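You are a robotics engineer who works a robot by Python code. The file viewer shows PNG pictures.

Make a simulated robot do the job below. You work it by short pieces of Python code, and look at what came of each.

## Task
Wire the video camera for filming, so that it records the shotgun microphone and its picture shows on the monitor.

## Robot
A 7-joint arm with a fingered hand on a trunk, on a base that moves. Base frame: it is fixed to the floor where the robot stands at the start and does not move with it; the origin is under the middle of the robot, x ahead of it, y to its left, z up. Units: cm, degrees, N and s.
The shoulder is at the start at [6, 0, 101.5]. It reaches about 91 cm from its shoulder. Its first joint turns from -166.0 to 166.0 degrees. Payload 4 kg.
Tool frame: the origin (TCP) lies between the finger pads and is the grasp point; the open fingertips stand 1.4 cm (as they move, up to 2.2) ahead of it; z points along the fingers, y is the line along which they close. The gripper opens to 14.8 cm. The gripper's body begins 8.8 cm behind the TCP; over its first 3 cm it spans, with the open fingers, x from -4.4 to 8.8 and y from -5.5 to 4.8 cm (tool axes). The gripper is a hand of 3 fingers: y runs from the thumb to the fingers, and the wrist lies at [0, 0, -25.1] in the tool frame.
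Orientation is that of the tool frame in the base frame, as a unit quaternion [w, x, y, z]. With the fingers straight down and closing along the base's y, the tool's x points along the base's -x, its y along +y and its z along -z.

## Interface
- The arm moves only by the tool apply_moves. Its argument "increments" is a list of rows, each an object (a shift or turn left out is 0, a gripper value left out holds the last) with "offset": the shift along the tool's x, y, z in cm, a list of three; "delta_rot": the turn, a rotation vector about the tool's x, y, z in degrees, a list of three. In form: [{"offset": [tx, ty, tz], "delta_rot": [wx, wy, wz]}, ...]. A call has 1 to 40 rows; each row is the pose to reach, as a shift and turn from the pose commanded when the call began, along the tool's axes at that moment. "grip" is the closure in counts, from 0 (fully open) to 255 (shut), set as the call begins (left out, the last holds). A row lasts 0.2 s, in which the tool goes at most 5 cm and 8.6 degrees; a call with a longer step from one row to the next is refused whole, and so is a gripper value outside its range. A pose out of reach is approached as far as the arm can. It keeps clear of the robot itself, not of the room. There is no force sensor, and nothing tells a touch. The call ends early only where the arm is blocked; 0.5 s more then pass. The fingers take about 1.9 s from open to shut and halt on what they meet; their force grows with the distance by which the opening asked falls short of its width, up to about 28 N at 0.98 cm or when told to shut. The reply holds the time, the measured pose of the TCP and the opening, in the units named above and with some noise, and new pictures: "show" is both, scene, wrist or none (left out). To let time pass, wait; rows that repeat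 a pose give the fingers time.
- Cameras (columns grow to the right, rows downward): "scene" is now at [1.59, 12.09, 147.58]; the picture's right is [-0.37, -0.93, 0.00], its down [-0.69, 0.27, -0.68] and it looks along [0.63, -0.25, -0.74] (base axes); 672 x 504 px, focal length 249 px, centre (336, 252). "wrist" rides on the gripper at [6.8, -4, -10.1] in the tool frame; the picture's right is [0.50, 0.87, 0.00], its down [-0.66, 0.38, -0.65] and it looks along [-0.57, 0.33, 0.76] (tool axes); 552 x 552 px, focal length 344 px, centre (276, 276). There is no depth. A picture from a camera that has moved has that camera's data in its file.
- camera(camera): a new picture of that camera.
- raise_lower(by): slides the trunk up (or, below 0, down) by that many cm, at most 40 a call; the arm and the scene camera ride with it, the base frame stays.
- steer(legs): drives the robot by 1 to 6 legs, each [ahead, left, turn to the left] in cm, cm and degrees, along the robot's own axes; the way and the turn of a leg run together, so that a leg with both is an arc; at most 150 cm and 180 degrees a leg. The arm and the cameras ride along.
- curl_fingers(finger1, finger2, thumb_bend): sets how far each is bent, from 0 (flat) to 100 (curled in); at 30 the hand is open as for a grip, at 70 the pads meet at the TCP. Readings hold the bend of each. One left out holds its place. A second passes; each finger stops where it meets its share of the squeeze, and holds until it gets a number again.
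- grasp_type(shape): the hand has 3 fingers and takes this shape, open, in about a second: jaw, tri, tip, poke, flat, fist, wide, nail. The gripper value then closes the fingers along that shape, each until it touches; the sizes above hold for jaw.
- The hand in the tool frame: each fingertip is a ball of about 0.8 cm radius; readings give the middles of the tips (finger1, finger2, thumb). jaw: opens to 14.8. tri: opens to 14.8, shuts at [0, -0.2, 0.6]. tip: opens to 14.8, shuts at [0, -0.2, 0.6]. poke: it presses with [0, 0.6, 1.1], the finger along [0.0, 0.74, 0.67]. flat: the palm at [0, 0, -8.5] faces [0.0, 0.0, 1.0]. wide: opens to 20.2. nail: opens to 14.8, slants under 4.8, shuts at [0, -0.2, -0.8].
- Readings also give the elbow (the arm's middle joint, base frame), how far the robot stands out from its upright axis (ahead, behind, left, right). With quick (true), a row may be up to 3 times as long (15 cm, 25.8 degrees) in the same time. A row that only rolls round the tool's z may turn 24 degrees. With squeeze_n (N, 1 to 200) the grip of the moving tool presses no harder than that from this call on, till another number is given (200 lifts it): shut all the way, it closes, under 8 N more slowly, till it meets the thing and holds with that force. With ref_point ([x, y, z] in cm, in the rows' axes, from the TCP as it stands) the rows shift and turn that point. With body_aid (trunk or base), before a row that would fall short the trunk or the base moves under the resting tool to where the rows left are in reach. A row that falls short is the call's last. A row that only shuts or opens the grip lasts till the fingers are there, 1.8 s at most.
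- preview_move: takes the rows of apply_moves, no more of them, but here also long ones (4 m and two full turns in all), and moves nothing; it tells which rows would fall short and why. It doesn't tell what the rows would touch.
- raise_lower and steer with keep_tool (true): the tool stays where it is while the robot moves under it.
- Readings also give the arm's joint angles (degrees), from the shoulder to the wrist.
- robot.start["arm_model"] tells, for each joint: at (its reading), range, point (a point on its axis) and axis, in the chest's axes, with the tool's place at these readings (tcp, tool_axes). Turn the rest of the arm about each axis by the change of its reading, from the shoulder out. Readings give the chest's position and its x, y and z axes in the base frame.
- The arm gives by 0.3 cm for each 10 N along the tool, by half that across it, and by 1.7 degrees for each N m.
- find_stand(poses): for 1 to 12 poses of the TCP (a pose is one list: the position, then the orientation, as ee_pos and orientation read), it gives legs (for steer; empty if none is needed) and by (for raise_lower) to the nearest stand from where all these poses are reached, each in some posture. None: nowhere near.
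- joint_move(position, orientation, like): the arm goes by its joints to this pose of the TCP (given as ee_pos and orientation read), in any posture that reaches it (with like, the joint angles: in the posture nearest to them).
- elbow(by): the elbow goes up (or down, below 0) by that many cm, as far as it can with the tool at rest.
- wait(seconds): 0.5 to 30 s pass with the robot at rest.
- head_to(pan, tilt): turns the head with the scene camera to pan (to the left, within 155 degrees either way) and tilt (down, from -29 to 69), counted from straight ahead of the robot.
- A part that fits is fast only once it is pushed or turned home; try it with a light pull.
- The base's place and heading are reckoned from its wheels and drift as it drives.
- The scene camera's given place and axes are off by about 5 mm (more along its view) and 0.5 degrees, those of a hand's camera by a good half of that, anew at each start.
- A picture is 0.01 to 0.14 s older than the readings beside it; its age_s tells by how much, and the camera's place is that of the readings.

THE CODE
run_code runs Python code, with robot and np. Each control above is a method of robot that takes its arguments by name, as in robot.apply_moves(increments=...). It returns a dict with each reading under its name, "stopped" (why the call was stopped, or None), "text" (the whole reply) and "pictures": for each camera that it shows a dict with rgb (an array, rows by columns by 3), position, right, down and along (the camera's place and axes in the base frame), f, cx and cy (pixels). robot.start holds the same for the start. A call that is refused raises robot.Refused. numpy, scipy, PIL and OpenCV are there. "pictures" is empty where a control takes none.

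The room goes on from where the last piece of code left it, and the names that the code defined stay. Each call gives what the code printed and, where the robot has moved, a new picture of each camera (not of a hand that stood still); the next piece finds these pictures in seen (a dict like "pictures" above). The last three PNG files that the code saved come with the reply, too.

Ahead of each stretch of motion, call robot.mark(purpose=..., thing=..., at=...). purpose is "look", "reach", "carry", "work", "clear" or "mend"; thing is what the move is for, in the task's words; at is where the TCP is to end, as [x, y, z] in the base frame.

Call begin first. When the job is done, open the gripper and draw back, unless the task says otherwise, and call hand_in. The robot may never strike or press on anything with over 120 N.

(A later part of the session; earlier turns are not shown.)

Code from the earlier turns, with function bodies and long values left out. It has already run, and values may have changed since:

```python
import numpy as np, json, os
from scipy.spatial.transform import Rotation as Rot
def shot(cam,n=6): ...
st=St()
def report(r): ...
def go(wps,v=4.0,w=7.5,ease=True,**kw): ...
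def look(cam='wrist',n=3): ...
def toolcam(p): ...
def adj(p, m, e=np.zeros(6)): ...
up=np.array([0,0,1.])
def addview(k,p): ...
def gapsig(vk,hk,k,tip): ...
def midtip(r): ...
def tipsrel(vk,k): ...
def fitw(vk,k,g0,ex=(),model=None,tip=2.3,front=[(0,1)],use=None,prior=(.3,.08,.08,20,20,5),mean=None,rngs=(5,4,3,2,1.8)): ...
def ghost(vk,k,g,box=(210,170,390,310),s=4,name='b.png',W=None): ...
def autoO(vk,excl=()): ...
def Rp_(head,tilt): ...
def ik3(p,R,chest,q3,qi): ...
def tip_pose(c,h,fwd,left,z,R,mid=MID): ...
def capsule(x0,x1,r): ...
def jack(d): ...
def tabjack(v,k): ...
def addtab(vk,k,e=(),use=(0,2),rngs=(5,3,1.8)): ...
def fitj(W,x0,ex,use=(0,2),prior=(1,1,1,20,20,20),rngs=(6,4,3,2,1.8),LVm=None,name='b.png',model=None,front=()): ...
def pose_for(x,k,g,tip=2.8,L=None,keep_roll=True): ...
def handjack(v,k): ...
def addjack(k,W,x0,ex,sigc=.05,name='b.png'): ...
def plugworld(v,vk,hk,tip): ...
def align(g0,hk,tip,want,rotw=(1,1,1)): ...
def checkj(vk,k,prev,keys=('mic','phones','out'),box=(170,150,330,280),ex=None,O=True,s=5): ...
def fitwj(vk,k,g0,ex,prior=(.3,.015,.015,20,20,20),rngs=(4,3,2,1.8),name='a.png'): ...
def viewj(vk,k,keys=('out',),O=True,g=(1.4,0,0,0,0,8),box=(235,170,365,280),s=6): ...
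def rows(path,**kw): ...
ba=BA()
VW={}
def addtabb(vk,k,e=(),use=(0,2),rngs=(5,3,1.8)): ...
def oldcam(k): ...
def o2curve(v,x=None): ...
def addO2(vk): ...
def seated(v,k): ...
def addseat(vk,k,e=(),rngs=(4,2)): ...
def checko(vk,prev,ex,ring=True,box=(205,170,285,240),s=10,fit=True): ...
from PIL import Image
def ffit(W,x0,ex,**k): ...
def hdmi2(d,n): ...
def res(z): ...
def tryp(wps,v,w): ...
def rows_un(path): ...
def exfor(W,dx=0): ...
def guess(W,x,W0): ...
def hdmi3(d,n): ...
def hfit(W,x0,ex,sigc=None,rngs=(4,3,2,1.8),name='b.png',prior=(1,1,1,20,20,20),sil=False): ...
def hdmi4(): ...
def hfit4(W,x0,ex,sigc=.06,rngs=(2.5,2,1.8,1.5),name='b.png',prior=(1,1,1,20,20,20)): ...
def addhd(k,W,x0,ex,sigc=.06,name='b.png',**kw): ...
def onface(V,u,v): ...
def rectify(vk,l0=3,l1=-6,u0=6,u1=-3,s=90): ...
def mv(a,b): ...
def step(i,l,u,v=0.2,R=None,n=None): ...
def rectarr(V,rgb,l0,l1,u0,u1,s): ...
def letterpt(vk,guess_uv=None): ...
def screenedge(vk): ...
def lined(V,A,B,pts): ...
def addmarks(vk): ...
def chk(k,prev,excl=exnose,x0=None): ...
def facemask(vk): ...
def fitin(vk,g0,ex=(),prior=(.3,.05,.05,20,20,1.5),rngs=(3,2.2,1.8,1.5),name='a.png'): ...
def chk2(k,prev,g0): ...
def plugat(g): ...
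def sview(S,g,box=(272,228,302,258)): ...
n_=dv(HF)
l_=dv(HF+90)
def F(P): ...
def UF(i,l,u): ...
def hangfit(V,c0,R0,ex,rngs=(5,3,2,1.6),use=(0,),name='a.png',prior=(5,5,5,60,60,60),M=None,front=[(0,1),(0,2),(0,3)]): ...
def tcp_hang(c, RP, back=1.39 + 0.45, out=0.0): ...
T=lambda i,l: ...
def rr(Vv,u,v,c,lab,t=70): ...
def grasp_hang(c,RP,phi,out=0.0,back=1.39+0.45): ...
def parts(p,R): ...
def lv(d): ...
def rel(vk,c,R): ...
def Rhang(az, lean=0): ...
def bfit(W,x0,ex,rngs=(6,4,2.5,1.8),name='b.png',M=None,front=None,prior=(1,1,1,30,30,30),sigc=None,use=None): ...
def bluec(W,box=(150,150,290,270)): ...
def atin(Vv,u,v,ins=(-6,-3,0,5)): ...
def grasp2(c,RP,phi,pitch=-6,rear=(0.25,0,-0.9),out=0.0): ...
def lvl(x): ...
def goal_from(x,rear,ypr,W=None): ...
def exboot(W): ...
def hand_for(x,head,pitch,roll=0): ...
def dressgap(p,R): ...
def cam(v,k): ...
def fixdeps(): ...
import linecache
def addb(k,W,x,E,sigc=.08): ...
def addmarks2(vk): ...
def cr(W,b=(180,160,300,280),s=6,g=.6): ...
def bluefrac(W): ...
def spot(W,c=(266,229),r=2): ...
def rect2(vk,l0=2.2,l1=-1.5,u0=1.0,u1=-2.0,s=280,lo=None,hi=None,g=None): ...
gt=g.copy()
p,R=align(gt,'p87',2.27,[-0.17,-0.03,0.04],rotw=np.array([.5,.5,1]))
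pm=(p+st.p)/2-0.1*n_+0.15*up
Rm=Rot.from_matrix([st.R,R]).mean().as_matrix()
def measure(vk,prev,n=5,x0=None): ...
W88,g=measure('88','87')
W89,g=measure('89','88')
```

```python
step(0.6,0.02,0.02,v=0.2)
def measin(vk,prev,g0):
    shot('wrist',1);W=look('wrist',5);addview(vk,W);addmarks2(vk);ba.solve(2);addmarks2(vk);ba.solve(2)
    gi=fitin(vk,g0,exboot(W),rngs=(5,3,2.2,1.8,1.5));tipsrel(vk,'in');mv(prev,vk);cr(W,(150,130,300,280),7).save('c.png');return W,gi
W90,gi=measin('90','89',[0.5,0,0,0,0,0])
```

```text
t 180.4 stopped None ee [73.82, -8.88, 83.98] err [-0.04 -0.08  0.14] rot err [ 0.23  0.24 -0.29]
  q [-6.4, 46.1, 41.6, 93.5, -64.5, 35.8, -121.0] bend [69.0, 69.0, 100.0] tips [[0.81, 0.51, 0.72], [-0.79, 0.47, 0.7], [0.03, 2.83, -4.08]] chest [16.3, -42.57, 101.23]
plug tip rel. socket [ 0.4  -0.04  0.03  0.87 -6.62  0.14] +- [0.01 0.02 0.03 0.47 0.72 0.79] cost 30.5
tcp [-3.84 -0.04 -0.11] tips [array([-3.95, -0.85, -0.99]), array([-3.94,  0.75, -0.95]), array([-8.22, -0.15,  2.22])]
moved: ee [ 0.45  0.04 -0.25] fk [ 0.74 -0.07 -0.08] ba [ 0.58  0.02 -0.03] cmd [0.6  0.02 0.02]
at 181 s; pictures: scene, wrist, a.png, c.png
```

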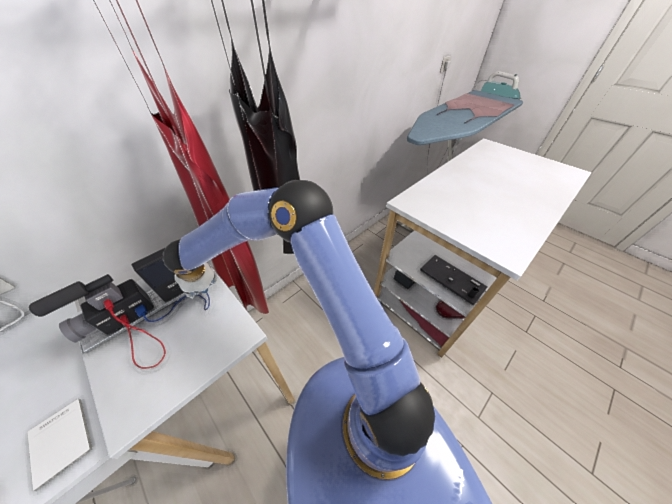

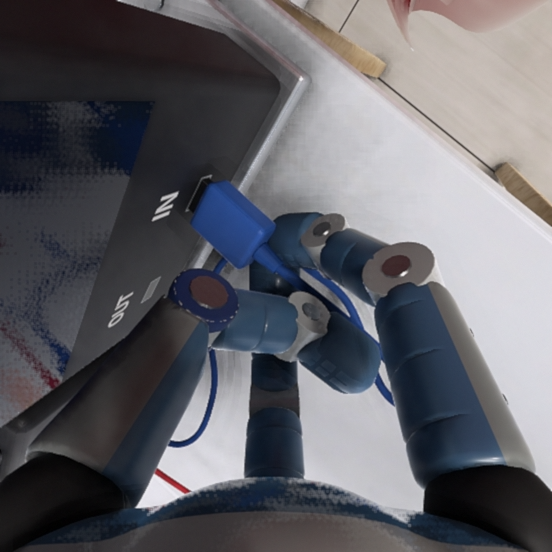

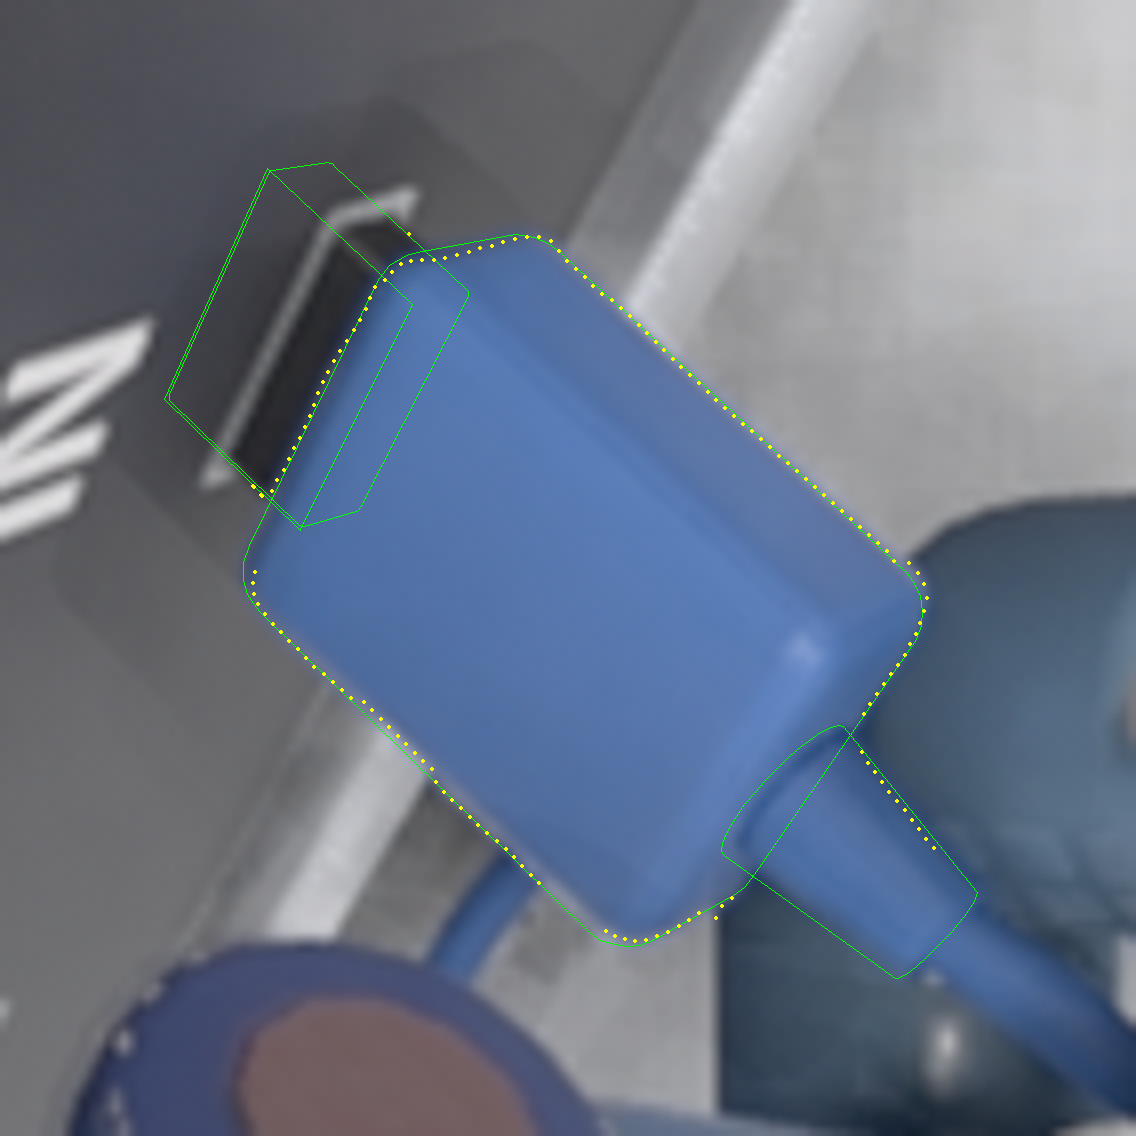

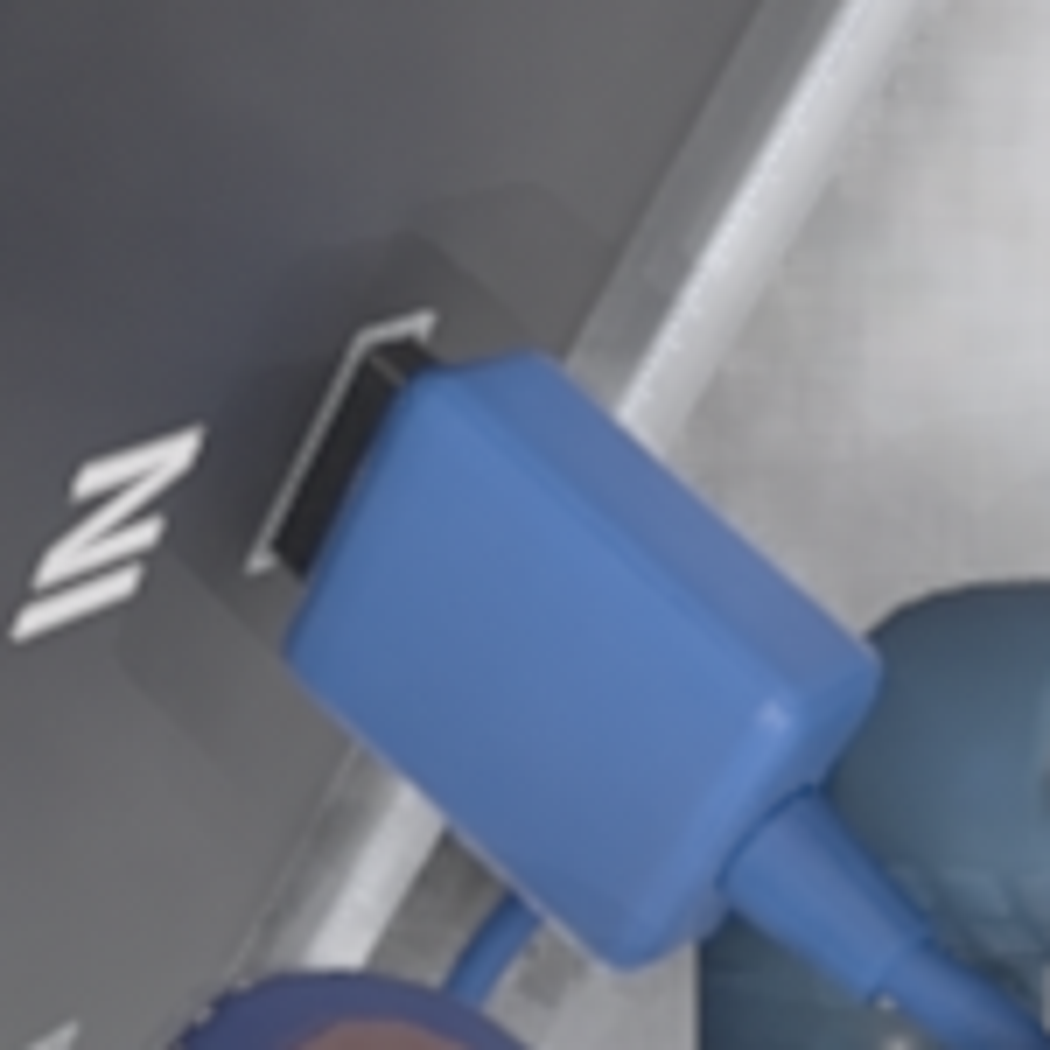

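```python
W91=look('wrist',3)
print(np.abs(np.asarray(W91['rgb'],float)-np.asarray(W90['rgb'],float))[170:280,180:300].mean())
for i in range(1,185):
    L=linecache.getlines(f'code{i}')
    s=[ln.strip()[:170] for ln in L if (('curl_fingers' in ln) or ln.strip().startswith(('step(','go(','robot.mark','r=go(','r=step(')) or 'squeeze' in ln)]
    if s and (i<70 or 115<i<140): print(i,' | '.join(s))
```

```text
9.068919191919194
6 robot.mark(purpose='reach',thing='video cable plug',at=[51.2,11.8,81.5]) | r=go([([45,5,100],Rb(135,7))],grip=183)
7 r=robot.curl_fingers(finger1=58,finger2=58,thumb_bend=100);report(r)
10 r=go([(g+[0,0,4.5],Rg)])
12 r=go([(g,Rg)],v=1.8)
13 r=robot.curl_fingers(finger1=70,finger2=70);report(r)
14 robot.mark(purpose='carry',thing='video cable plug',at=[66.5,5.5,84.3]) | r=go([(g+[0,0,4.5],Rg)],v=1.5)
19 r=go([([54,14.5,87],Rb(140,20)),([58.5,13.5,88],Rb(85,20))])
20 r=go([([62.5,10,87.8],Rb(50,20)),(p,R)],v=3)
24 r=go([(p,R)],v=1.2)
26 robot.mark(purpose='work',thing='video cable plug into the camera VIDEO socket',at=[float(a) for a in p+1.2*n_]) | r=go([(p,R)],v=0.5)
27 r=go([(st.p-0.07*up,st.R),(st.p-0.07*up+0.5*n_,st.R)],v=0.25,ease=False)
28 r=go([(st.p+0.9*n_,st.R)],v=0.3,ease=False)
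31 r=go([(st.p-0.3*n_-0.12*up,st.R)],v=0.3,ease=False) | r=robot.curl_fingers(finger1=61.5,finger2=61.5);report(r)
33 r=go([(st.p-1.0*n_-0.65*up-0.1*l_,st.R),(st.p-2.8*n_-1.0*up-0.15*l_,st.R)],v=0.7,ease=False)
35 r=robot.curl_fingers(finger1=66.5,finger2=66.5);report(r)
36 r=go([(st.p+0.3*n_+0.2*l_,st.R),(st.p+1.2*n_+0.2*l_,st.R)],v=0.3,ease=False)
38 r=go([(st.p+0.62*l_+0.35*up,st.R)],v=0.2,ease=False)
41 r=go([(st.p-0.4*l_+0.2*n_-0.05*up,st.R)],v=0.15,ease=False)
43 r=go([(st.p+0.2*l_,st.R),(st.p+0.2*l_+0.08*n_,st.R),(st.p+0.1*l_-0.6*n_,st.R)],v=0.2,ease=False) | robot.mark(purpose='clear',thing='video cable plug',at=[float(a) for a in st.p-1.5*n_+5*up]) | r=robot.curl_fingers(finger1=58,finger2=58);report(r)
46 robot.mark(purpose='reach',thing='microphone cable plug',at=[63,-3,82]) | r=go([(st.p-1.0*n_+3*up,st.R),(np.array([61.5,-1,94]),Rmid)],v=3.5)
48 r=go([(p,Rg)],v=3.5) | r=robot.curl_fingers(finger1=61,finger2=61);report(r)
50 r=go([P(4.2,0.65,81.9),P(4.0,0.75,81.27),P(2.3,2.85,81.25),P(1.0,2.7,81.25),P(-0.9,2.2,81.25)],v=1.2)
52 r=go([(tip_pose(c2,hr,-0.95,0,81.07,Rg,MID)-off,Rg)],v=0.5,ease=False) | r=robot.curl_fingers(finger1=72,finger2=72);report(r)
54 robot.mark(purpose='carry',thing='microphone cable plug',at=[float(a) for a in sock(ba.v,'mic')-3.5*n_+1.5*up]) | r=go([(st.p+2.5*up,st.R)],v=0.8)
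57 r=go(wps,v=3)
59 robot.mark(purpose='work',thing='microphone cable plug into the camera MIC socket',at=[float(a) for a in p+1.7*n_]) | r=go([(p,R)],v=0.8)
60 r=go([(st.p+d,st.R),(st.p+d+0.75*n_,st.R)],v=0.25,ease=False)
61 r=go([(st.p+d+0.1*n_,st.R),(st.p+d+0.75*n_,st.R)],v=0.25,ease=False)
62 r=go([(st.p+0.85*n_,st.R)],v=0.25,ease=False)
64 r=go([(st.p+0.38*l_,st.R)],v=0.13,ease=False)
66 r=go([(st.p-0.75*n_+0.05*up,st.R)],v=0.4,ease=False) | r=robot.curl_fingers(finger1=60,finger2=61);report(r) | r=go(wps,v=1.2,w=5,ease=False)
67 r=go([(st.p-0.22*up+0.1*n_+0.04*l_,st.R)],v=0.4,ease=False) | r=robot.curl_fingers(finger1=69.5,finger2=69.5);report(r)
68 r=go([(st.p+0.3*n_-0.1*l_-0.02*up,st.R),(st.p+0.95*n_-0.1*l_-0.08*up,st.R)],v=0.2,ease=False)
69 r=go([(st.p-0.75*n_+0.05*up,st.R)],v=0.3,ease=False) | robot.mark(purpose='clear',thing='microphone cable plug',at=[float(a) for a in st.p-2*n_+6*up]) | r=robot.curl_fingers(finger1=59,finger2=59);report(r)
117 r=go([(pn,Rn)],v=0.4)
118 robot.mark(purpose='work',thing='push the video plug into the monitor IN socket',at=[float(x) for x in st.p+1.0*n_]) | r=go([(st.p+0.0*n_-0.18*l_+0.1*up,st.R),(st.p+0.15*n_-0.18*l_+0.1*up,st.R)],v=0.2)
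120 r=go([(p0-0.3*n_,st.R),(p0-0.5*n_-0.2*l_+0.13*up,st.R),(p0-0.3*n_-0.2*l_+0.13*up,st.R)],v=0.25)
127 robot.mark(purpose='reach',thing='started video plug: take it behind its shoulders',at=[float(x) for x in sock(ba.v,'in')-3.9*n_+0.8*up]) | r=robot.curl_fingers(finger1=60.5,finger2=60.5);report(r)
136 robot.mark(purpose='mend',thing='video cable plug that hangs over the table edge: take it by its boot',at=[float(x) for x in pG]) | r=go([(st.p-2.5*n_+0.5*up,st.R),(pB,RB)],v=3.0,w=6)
at 181 s; pictures: none, as the robot has not moved
```

```python
im=Image.new('RGB',(1500,750));im.paste(cr(W90,(170,160,320,310),5),(0,0));im.paste(cr(W91,(170,160,320,310),5),(750,0));im.save('a.png')
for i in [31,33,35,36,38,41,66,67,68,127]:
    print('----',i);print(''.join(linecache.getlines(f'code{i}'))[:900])
for k in VW:
    r=VW[k].get('r')
    if r and k in('59','62','65','66','67'): print(k,r['fingertips'])
print(len(st.log));print([ (i,W['r'].get('time'),np.array(W['r']['fingertips'][:2]).round(2).tolist()) for i,W in enumerate(st.log) if i<40])
```

```text
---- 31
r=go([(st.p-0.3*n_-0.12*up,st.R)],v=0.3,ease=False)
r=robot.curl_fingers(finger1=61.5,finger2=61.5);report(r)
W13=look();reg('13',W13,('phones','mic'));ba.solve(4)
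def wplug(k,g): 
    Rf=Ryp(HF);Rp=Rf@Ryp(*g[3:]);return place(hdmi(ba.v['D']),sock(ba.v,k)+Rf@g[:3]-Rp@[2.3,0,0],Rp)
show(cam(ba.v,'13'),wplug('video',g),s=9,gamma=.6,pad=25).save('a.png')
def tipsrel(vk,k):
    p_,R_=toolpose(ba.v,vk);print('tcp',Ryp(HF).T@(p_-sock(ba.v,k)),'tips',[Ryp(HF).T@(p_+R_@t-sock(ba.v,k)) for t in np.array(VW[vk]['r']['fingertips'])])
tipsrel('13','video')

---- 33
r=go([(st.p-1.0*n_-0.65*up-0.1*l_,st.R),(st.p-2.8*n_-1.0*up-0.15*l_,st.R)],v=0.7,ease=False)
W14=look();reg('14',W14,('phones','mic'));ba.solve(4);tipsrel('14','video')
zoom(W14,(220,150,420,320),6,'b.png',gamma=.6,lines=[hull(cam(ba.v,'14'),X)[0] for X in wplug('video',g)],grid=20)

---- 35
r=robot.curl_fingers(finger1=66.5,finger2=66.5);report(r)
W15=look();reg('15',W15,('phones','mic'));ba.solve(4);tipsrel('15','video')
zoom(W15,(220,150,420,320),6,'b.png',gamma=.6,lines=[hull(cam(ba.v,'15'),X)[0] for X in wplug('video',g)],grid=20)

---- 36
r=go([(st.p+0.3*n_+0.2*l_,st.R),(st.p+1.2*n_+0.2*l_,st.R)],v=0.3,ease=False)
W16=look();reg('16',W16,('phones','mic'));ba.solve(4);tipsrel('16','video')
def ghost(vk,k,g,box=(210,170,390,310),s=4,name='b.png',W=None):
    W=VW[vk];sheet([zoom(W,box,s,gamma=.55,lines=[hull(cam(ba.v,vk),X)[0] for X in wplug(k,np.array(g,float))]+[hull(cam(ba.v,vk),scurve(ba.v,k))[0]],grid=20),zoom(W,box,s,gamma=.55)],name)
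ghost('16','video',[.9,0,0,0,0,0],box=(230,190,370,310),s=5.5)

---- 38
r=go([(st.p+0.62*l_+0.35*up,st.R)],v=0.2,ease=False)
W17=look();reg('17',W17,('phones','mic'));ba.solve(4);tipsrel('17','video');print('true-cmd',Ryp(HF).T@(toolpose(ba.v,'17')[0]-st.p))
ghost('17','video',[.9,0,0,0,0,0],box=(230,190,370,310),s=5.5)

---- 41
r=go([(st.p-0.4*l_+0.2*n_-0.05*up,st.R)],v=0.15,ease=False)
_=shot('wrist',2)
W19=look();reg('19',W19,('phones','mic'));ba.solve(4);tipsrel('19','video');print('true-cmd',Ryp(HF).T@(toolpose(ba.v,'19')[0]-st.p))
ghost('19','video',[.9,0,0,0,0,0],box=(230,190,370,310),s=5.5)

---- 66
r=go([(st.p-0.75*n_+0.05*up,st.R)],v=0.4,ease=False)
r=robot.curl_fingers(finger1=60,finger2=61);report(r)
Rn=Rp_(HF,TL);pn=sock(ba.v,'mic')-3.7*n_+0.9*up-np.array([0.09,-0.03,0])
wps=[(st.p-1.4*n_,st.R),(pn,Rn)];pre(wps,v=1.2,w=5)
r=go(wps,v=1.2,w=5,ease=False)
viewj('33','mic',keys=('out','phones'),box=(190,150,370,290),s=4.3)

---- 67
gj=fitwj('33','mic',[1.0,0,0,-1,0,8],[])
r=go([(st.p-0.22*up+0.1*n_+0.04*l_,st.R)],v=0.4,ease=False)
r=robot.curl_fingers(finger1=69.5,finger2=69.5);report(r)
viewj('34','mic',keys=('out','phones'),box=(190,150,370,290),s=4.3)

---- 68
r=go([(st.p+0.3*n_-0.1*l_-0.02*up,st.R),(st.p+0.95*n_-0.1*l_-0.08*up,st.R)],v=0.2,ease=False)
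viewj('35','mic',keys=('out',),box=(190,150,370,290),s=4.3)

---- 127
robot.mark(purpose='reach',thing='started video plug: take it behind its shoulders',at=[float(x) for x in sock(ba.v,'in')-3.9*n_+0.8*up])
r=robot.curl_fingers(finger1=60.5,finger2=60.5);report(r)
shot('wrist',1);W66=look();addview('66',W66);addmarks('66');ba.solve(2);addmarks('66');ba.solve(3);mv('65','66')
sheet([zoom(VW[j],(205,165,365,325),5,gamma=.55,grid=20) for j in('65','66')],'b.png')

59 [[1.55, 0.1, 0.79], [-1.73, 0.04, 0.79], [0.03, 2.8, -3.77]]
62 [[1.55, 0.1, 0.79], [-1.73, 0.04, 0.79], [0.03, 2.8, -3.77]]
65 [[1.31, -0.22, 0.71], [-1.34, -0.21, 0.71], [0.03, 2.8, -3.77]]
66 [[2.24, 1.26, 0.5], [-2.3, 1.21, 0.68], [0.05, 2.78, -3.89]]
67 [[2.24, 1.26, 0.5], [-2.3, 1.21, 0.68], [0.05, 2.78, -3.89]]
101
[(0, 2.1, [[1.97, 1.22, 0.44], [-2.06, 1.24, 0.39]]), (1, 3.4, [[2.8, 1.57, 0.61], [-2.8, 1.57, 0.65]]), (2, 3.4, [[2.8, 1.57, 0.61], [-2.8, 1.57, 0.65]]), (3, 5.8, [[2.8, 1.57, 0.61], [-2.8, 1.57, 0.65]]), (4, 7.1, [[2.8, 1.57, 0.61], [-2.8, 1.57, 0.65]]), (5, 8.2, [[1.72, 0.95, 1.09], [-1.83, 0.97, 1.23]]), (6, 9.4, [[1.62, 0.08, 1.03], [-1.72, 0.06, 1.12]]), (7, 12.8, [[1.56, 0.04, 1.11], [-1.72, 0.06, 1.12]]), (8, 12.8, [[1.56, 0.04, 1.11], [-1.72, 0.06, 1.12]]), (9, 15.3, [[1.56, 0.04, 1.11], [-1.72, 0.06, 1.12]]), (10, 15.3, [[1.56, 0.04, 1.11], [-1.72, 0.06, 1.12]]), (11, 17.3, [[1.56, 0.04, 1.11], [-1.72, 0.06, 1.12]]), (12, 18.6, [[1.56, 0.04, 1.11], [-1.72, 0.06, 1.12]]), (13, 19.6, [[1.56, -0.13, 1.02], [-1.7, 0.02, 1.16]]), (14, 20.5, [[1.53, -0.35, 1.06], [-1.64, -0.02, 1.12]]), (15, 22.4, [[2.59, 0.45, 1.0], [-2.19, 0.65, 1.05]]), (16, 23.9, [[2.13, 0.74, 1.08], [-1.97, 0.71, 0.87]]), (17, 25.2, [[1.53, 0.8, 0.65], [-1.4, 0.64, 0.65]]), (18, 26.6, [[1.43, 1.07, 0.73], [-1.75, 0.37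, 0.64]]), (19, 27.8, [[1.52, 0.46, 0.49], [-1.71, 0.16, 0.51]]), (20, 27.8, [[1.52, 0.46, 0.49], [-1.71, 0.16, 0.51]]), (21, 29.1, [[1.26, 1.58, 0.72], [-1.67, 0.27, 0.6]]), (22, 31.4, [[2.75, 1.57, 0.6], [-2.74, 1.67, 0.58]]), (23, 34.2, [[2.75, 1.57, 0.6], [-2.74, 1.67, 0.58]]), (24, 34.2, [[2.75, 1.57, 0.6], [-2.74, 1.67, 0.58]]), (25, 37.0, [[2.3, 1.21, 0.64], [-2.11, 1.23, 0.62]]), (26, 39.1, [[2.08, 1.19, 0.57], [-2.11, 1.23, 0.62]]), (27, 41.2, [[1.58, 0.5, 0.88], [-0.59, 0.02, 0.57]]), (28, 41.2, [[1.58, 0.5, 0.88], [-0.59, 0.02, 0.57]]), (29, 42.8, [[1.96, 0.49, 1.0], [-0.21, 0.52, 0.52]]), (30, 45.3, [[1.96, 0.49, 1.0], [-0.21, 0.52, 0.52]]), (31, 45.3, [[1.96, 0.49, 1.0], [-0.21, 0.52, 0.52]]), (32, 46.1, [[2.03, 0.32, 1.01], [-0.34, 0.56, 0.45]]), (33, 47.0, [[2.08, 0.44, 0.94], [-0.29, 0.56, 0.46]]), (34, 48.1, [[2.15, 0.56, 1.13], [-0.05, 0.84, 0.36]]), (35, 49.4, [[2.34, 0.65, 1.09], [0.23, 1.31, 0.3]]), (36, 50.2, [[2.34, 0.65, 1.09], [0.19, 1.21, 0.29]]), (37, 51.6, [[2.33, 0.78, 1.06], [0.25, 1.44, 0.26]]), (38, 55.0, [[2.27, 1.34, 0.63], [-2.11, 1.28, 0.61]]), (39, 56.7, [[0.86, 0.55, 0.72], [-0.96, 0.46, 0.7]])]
at 181 s; pictures: a.png
```

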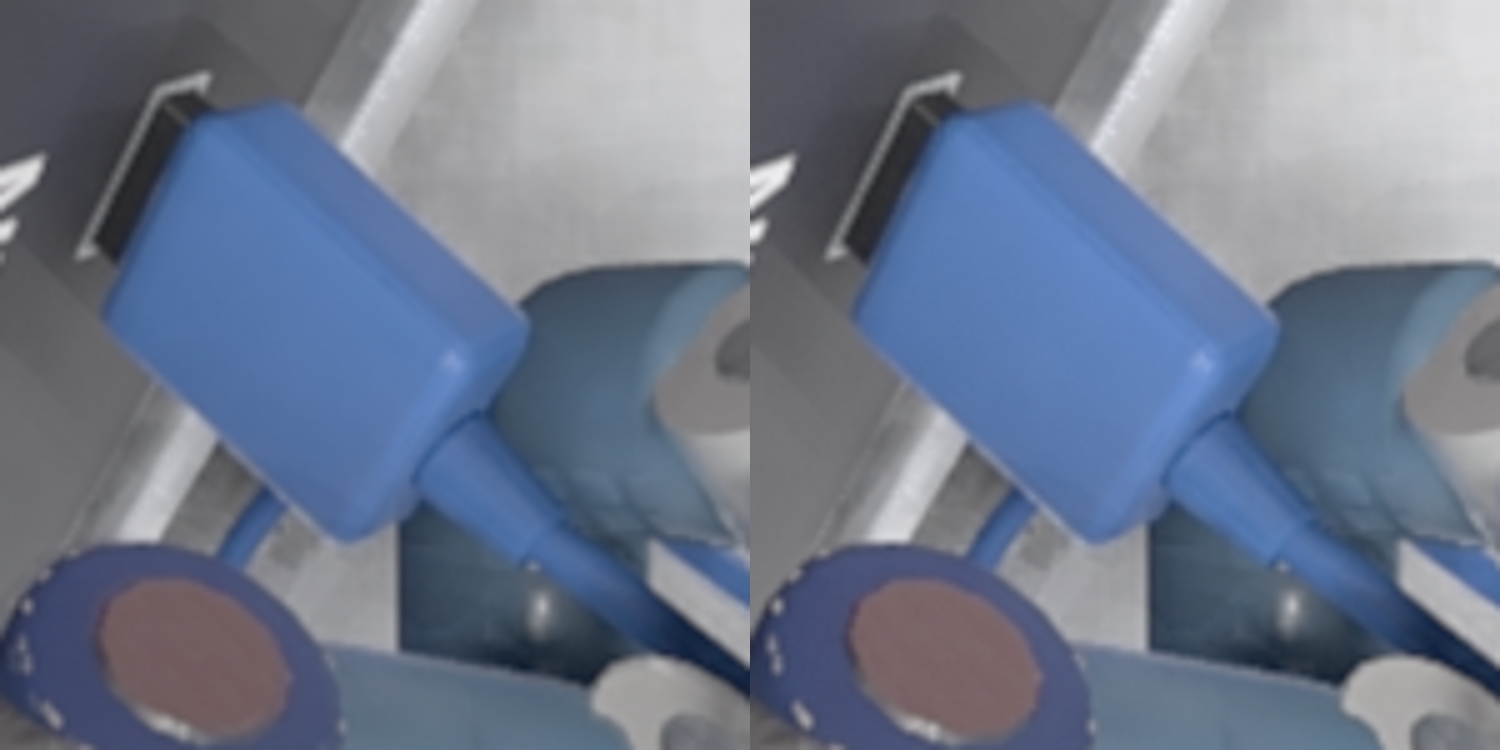

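```python
im=Image.new('RGB',(1656,1104))
for j,k in enumerate(['63','64','65','66','67','90']):
    im.paste(Image.fromarray((255*(np.asarray(VW[k]['rgb'],float)/255).clip(0,1)**.7).astype('uint8')),(552*(j%3),552*(j//3)));print(k,VW[k]['r']['time'],F(VW[k]['cp']).round(2))
im.save('a.png')
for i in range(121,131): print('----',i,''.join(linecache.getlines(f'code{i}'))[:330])
```

```text
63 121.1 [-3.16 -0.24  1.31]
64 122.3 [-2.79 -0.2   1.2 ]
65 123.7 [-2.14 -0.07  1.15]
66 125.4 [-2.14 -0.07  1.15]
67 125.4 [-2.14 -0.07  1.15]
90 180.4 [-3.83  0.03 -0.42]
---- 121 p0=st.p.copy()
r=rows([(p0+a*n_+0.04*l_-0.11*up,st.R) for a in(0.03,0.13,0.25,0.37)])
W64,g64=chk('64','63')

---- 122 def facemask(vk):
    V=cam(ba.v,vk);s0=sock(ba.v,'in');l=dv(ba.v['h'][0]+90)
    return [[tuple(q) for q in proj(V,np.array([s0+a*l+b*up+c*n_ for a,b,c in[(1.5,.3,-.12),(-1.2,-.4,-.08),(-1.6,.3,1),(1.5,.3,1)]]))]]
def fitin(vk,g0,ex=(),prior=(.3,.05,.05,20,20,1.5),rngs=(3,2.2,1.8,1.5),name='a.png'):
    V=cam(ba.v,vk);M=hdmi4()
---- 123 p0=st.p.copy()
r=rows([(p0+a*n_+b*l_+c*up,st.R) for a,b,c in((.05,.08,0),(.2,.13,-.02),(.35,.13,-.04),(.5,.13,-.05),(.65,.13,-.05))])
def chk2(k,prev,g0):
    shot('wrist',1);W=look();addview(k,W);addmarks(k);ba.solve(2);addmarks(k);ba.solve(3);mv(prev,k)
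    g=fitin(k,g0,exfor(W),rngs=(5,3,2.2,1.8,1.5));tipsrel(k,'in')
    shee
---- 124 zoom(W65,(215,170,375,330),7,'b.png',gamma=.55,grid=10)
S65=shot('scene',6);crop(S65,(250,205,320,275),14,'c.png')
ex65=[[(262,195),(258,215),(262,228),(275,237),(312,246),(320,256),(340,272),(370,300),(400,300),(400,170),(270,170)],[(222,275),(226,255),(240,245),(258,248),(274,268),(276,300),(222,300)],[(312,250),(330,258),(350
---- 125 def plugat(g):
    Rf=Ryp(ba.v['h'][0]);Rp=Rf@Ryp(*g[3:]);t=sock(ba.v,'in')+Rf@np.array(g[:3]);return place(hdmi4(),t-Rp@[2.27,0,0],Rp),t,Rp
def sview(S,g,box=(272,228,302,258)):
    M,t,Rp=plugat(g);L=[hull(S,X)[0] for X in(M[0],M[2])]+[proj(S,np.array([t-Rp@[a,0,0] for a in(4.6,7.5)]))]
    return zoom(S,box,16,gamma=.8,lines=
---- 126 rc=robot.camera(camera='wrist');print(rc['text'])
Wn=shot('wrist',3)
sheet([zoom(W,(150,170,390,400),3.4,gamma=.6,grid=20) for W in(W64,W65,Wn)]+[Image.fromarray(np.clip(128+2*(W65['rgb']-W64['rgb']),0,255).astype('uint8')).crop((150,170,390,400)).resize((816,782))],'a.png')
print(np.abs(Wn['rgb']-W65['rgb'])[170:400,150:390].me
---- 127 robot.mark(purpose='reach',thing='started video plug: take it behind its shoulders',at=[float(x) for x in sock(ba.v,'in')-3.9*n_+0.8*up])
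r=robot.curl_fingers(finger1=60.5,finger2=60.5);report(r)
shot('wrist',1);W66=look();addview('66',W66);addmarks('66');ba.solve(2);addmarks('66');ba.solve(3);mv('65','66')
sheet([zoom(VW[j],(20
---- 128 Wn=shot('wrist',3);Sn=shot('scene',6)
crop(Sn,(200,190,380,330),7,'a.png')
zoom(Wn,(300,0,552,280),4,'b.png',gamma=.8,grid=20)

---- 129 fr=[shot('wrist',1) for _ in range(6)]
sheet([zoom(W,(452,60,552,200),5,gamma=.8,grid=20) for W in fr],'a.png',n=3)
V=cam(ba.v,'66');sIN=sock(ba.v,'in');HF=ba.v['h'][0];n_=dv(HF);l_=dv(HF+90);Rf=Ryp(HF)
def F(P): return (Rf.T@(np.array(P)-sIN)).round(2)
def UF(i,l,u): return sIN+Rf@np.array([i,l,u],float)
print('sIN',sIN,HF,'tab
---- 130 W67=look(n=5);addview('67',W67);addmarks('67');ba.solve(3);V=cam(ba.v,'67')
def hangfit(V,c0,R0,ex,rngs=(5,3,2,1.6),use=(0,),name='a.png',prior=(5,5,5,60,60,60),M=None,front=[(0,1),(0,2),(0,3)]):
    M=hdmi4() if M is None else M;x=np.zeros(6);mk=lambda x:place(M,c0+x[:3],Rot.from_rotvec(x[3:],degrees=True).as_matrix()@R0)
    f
at 181 s; pictures: a.png
```

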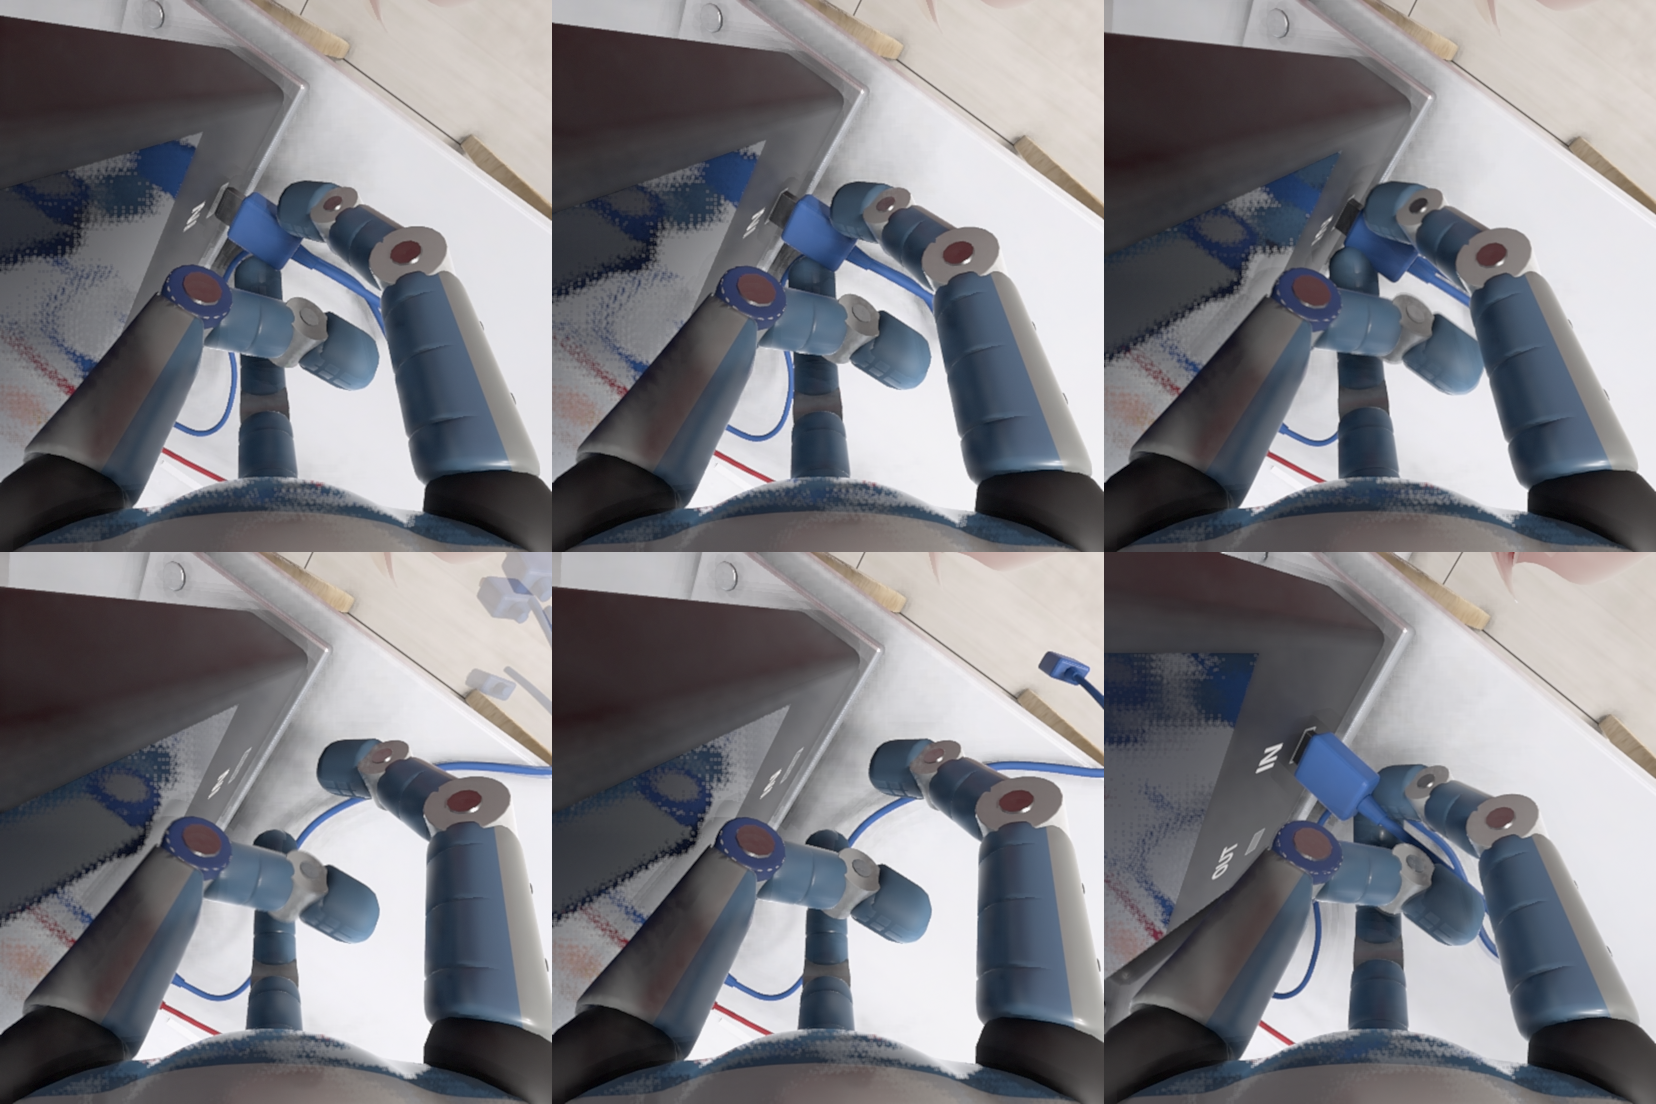

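```python
robot.mark(purpose='mend',thing='blue plug half in the monitor IN socket: set the fingertips behind its rear face',at=[float(a) for a in st.p+1.3*up])
r=robot.curl_fingers(finger1=66.5,finger2=66.5);report(r)
Wq=look('wrist',1)
V=adj(toolcam(Wq),ba.v['m'])
def blue_c(W,b=(185,170,280,280)):
    a=np.asarray(W['rgb'],float)[b[1]:b[3],b[0]:b[2]];m=(a[...,2]>1.6*a[...,0])&(a[...,2]>1.35*a[...,1])&(a[...,2]>60);Y,X=np.nonzero(m);return m.sum(),X.mean()+b[0],Y.mean()+b[1]
print(blue_c(W90),blue_c(Wq))
W92,gi=measin('92','90',gi)
```

```text
t 181.7 stopped None ee [74.14, -8.88, 84.07] err [ 0.28 -0.08  0.23] rot err [ 0.23  0.24 -0.29]
  q [-6.5, 46.2, 41.5, 93.2, -64.6, 35.8, -121.0] bend [65.0, 66.0, 100.0] tips [[1.4, 0.75, 0.62], [-1.44, 0.86, 0.62], [-0.02, 2.79, -3.89]] chest [16.26, -42.59, 101.2]
(np.int64(5373), np.float64(234.2823376139959), np.float64(229.83063465475527)) (np.int64(5130), np.float64(237.44424951267058), np.float64(232.2345029239766))
plug tip rel. socket [ 0.42 -0.04  0.07  0.3  -3.5  -0.44] +- [0.01 0.02 0.03 0.5  0.76 0.86] cost 36.9
tcp [-3.62 -0.06 -0.1 ] tips [array([-3.98, -1.46, -1.  ]), array([-4.12,  1.38, -1.04]), array([-7.89, -0.12,  2.06])]
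moved: ee [ 0.3  -0.12  0.09] fk [ 0.15 -0.03  0.02] ba [ 0.22 -0.02  0.02] cmd [0. 0. 0.]
at 182 s; pictures: scene, wrist, a.png, c.png
```

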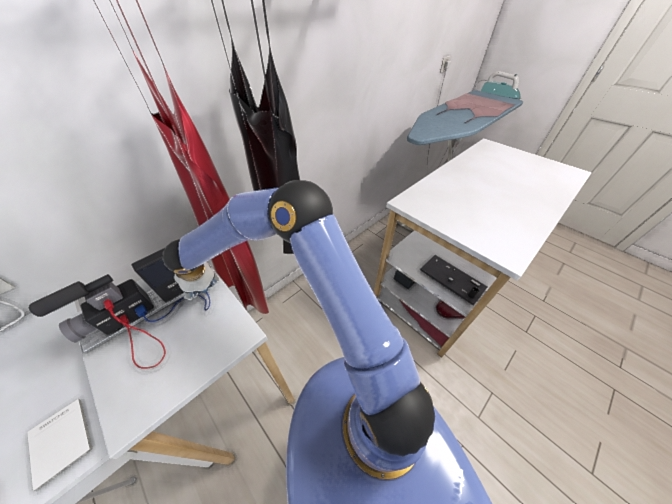

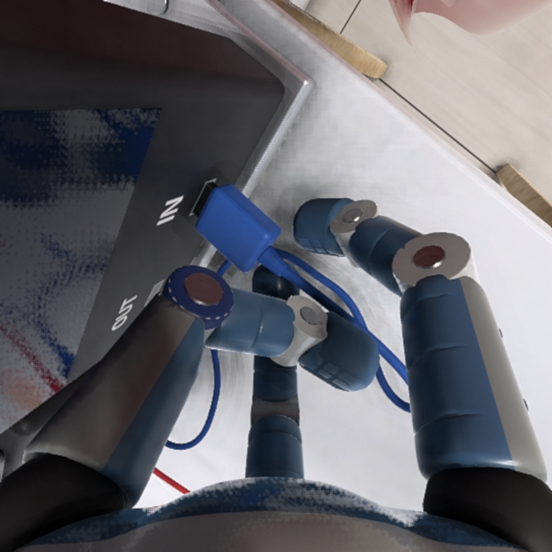

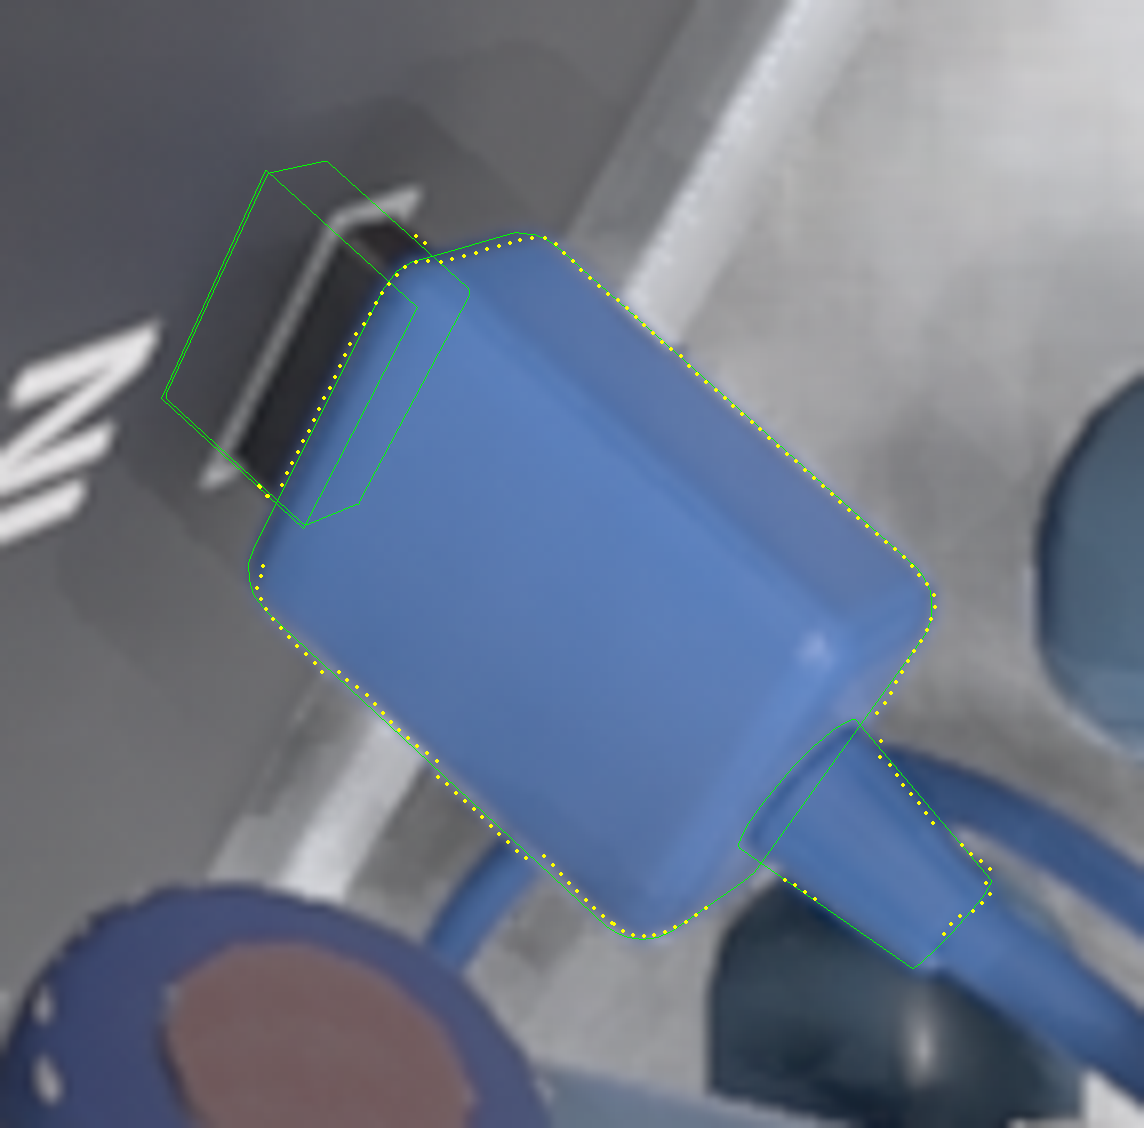

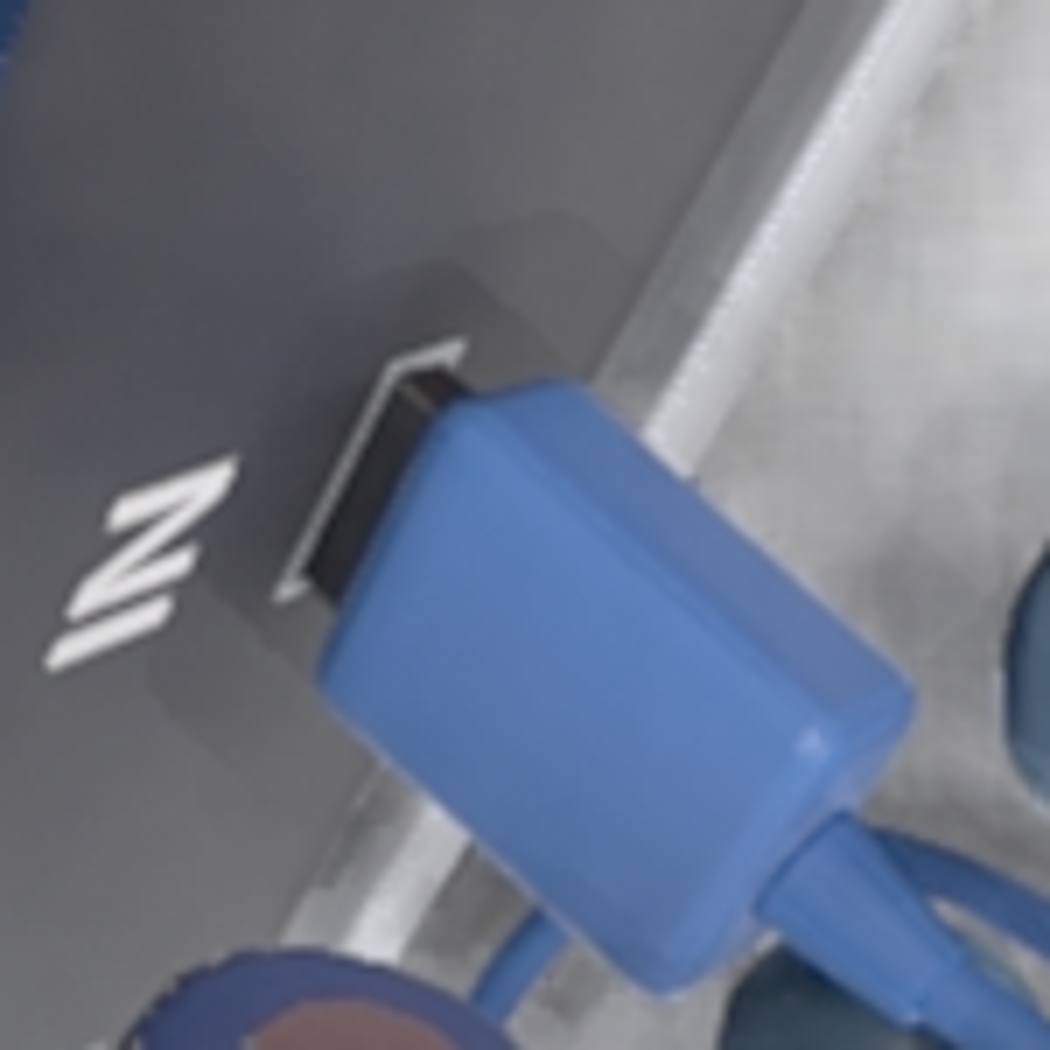

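```python
go([(st.p-0.25*n_+0.4*up+0.03*l_,st.R),(st.p-0.3*n_+1.5*up+0.03*l_,st.R)],v=0.6)
W93,gi=measin('93','92',gi)
```

```text
t 183.0 stopped None ee [73.76, -8.77, 85.58] err [0.19 0.11 0.24] rot err [ 0.23  0.24 -0.29]
  q [-5.7, 44.6, 42.9, 93.6, -62.9, 37.0, -122.2] bend [66.0, 66.0, 100.0] tips [[1.4, 0.75, 0.62], [-1.44, 0.86, 0.62], [0.01, 2.8, -3.76]] chest [16.25, -42.59, 101.2]
plug tip rel. socket [ 0.37  0.    0.    2.15 -6.09 -1.5 ] +- [0.01 0.02 0.03 0.46 0.8  0.94] cost 25.7
tcp [-4.    0.06  1.39] tips [array([-4.35, -1.35,  0.49]), array([-4.5 ,  1.49,  0.45]), array([-8.22, -0.03,  3.43])]
moved: ee [-0.31  0.24  1.51] fk [-0.38  0.18  1.48] ba [-0.38  0.11  1.5 ] cmd [-0.3   0.03  1.5 ]
at 183 s; pictures: scene, wrist, a.png, c.png
```

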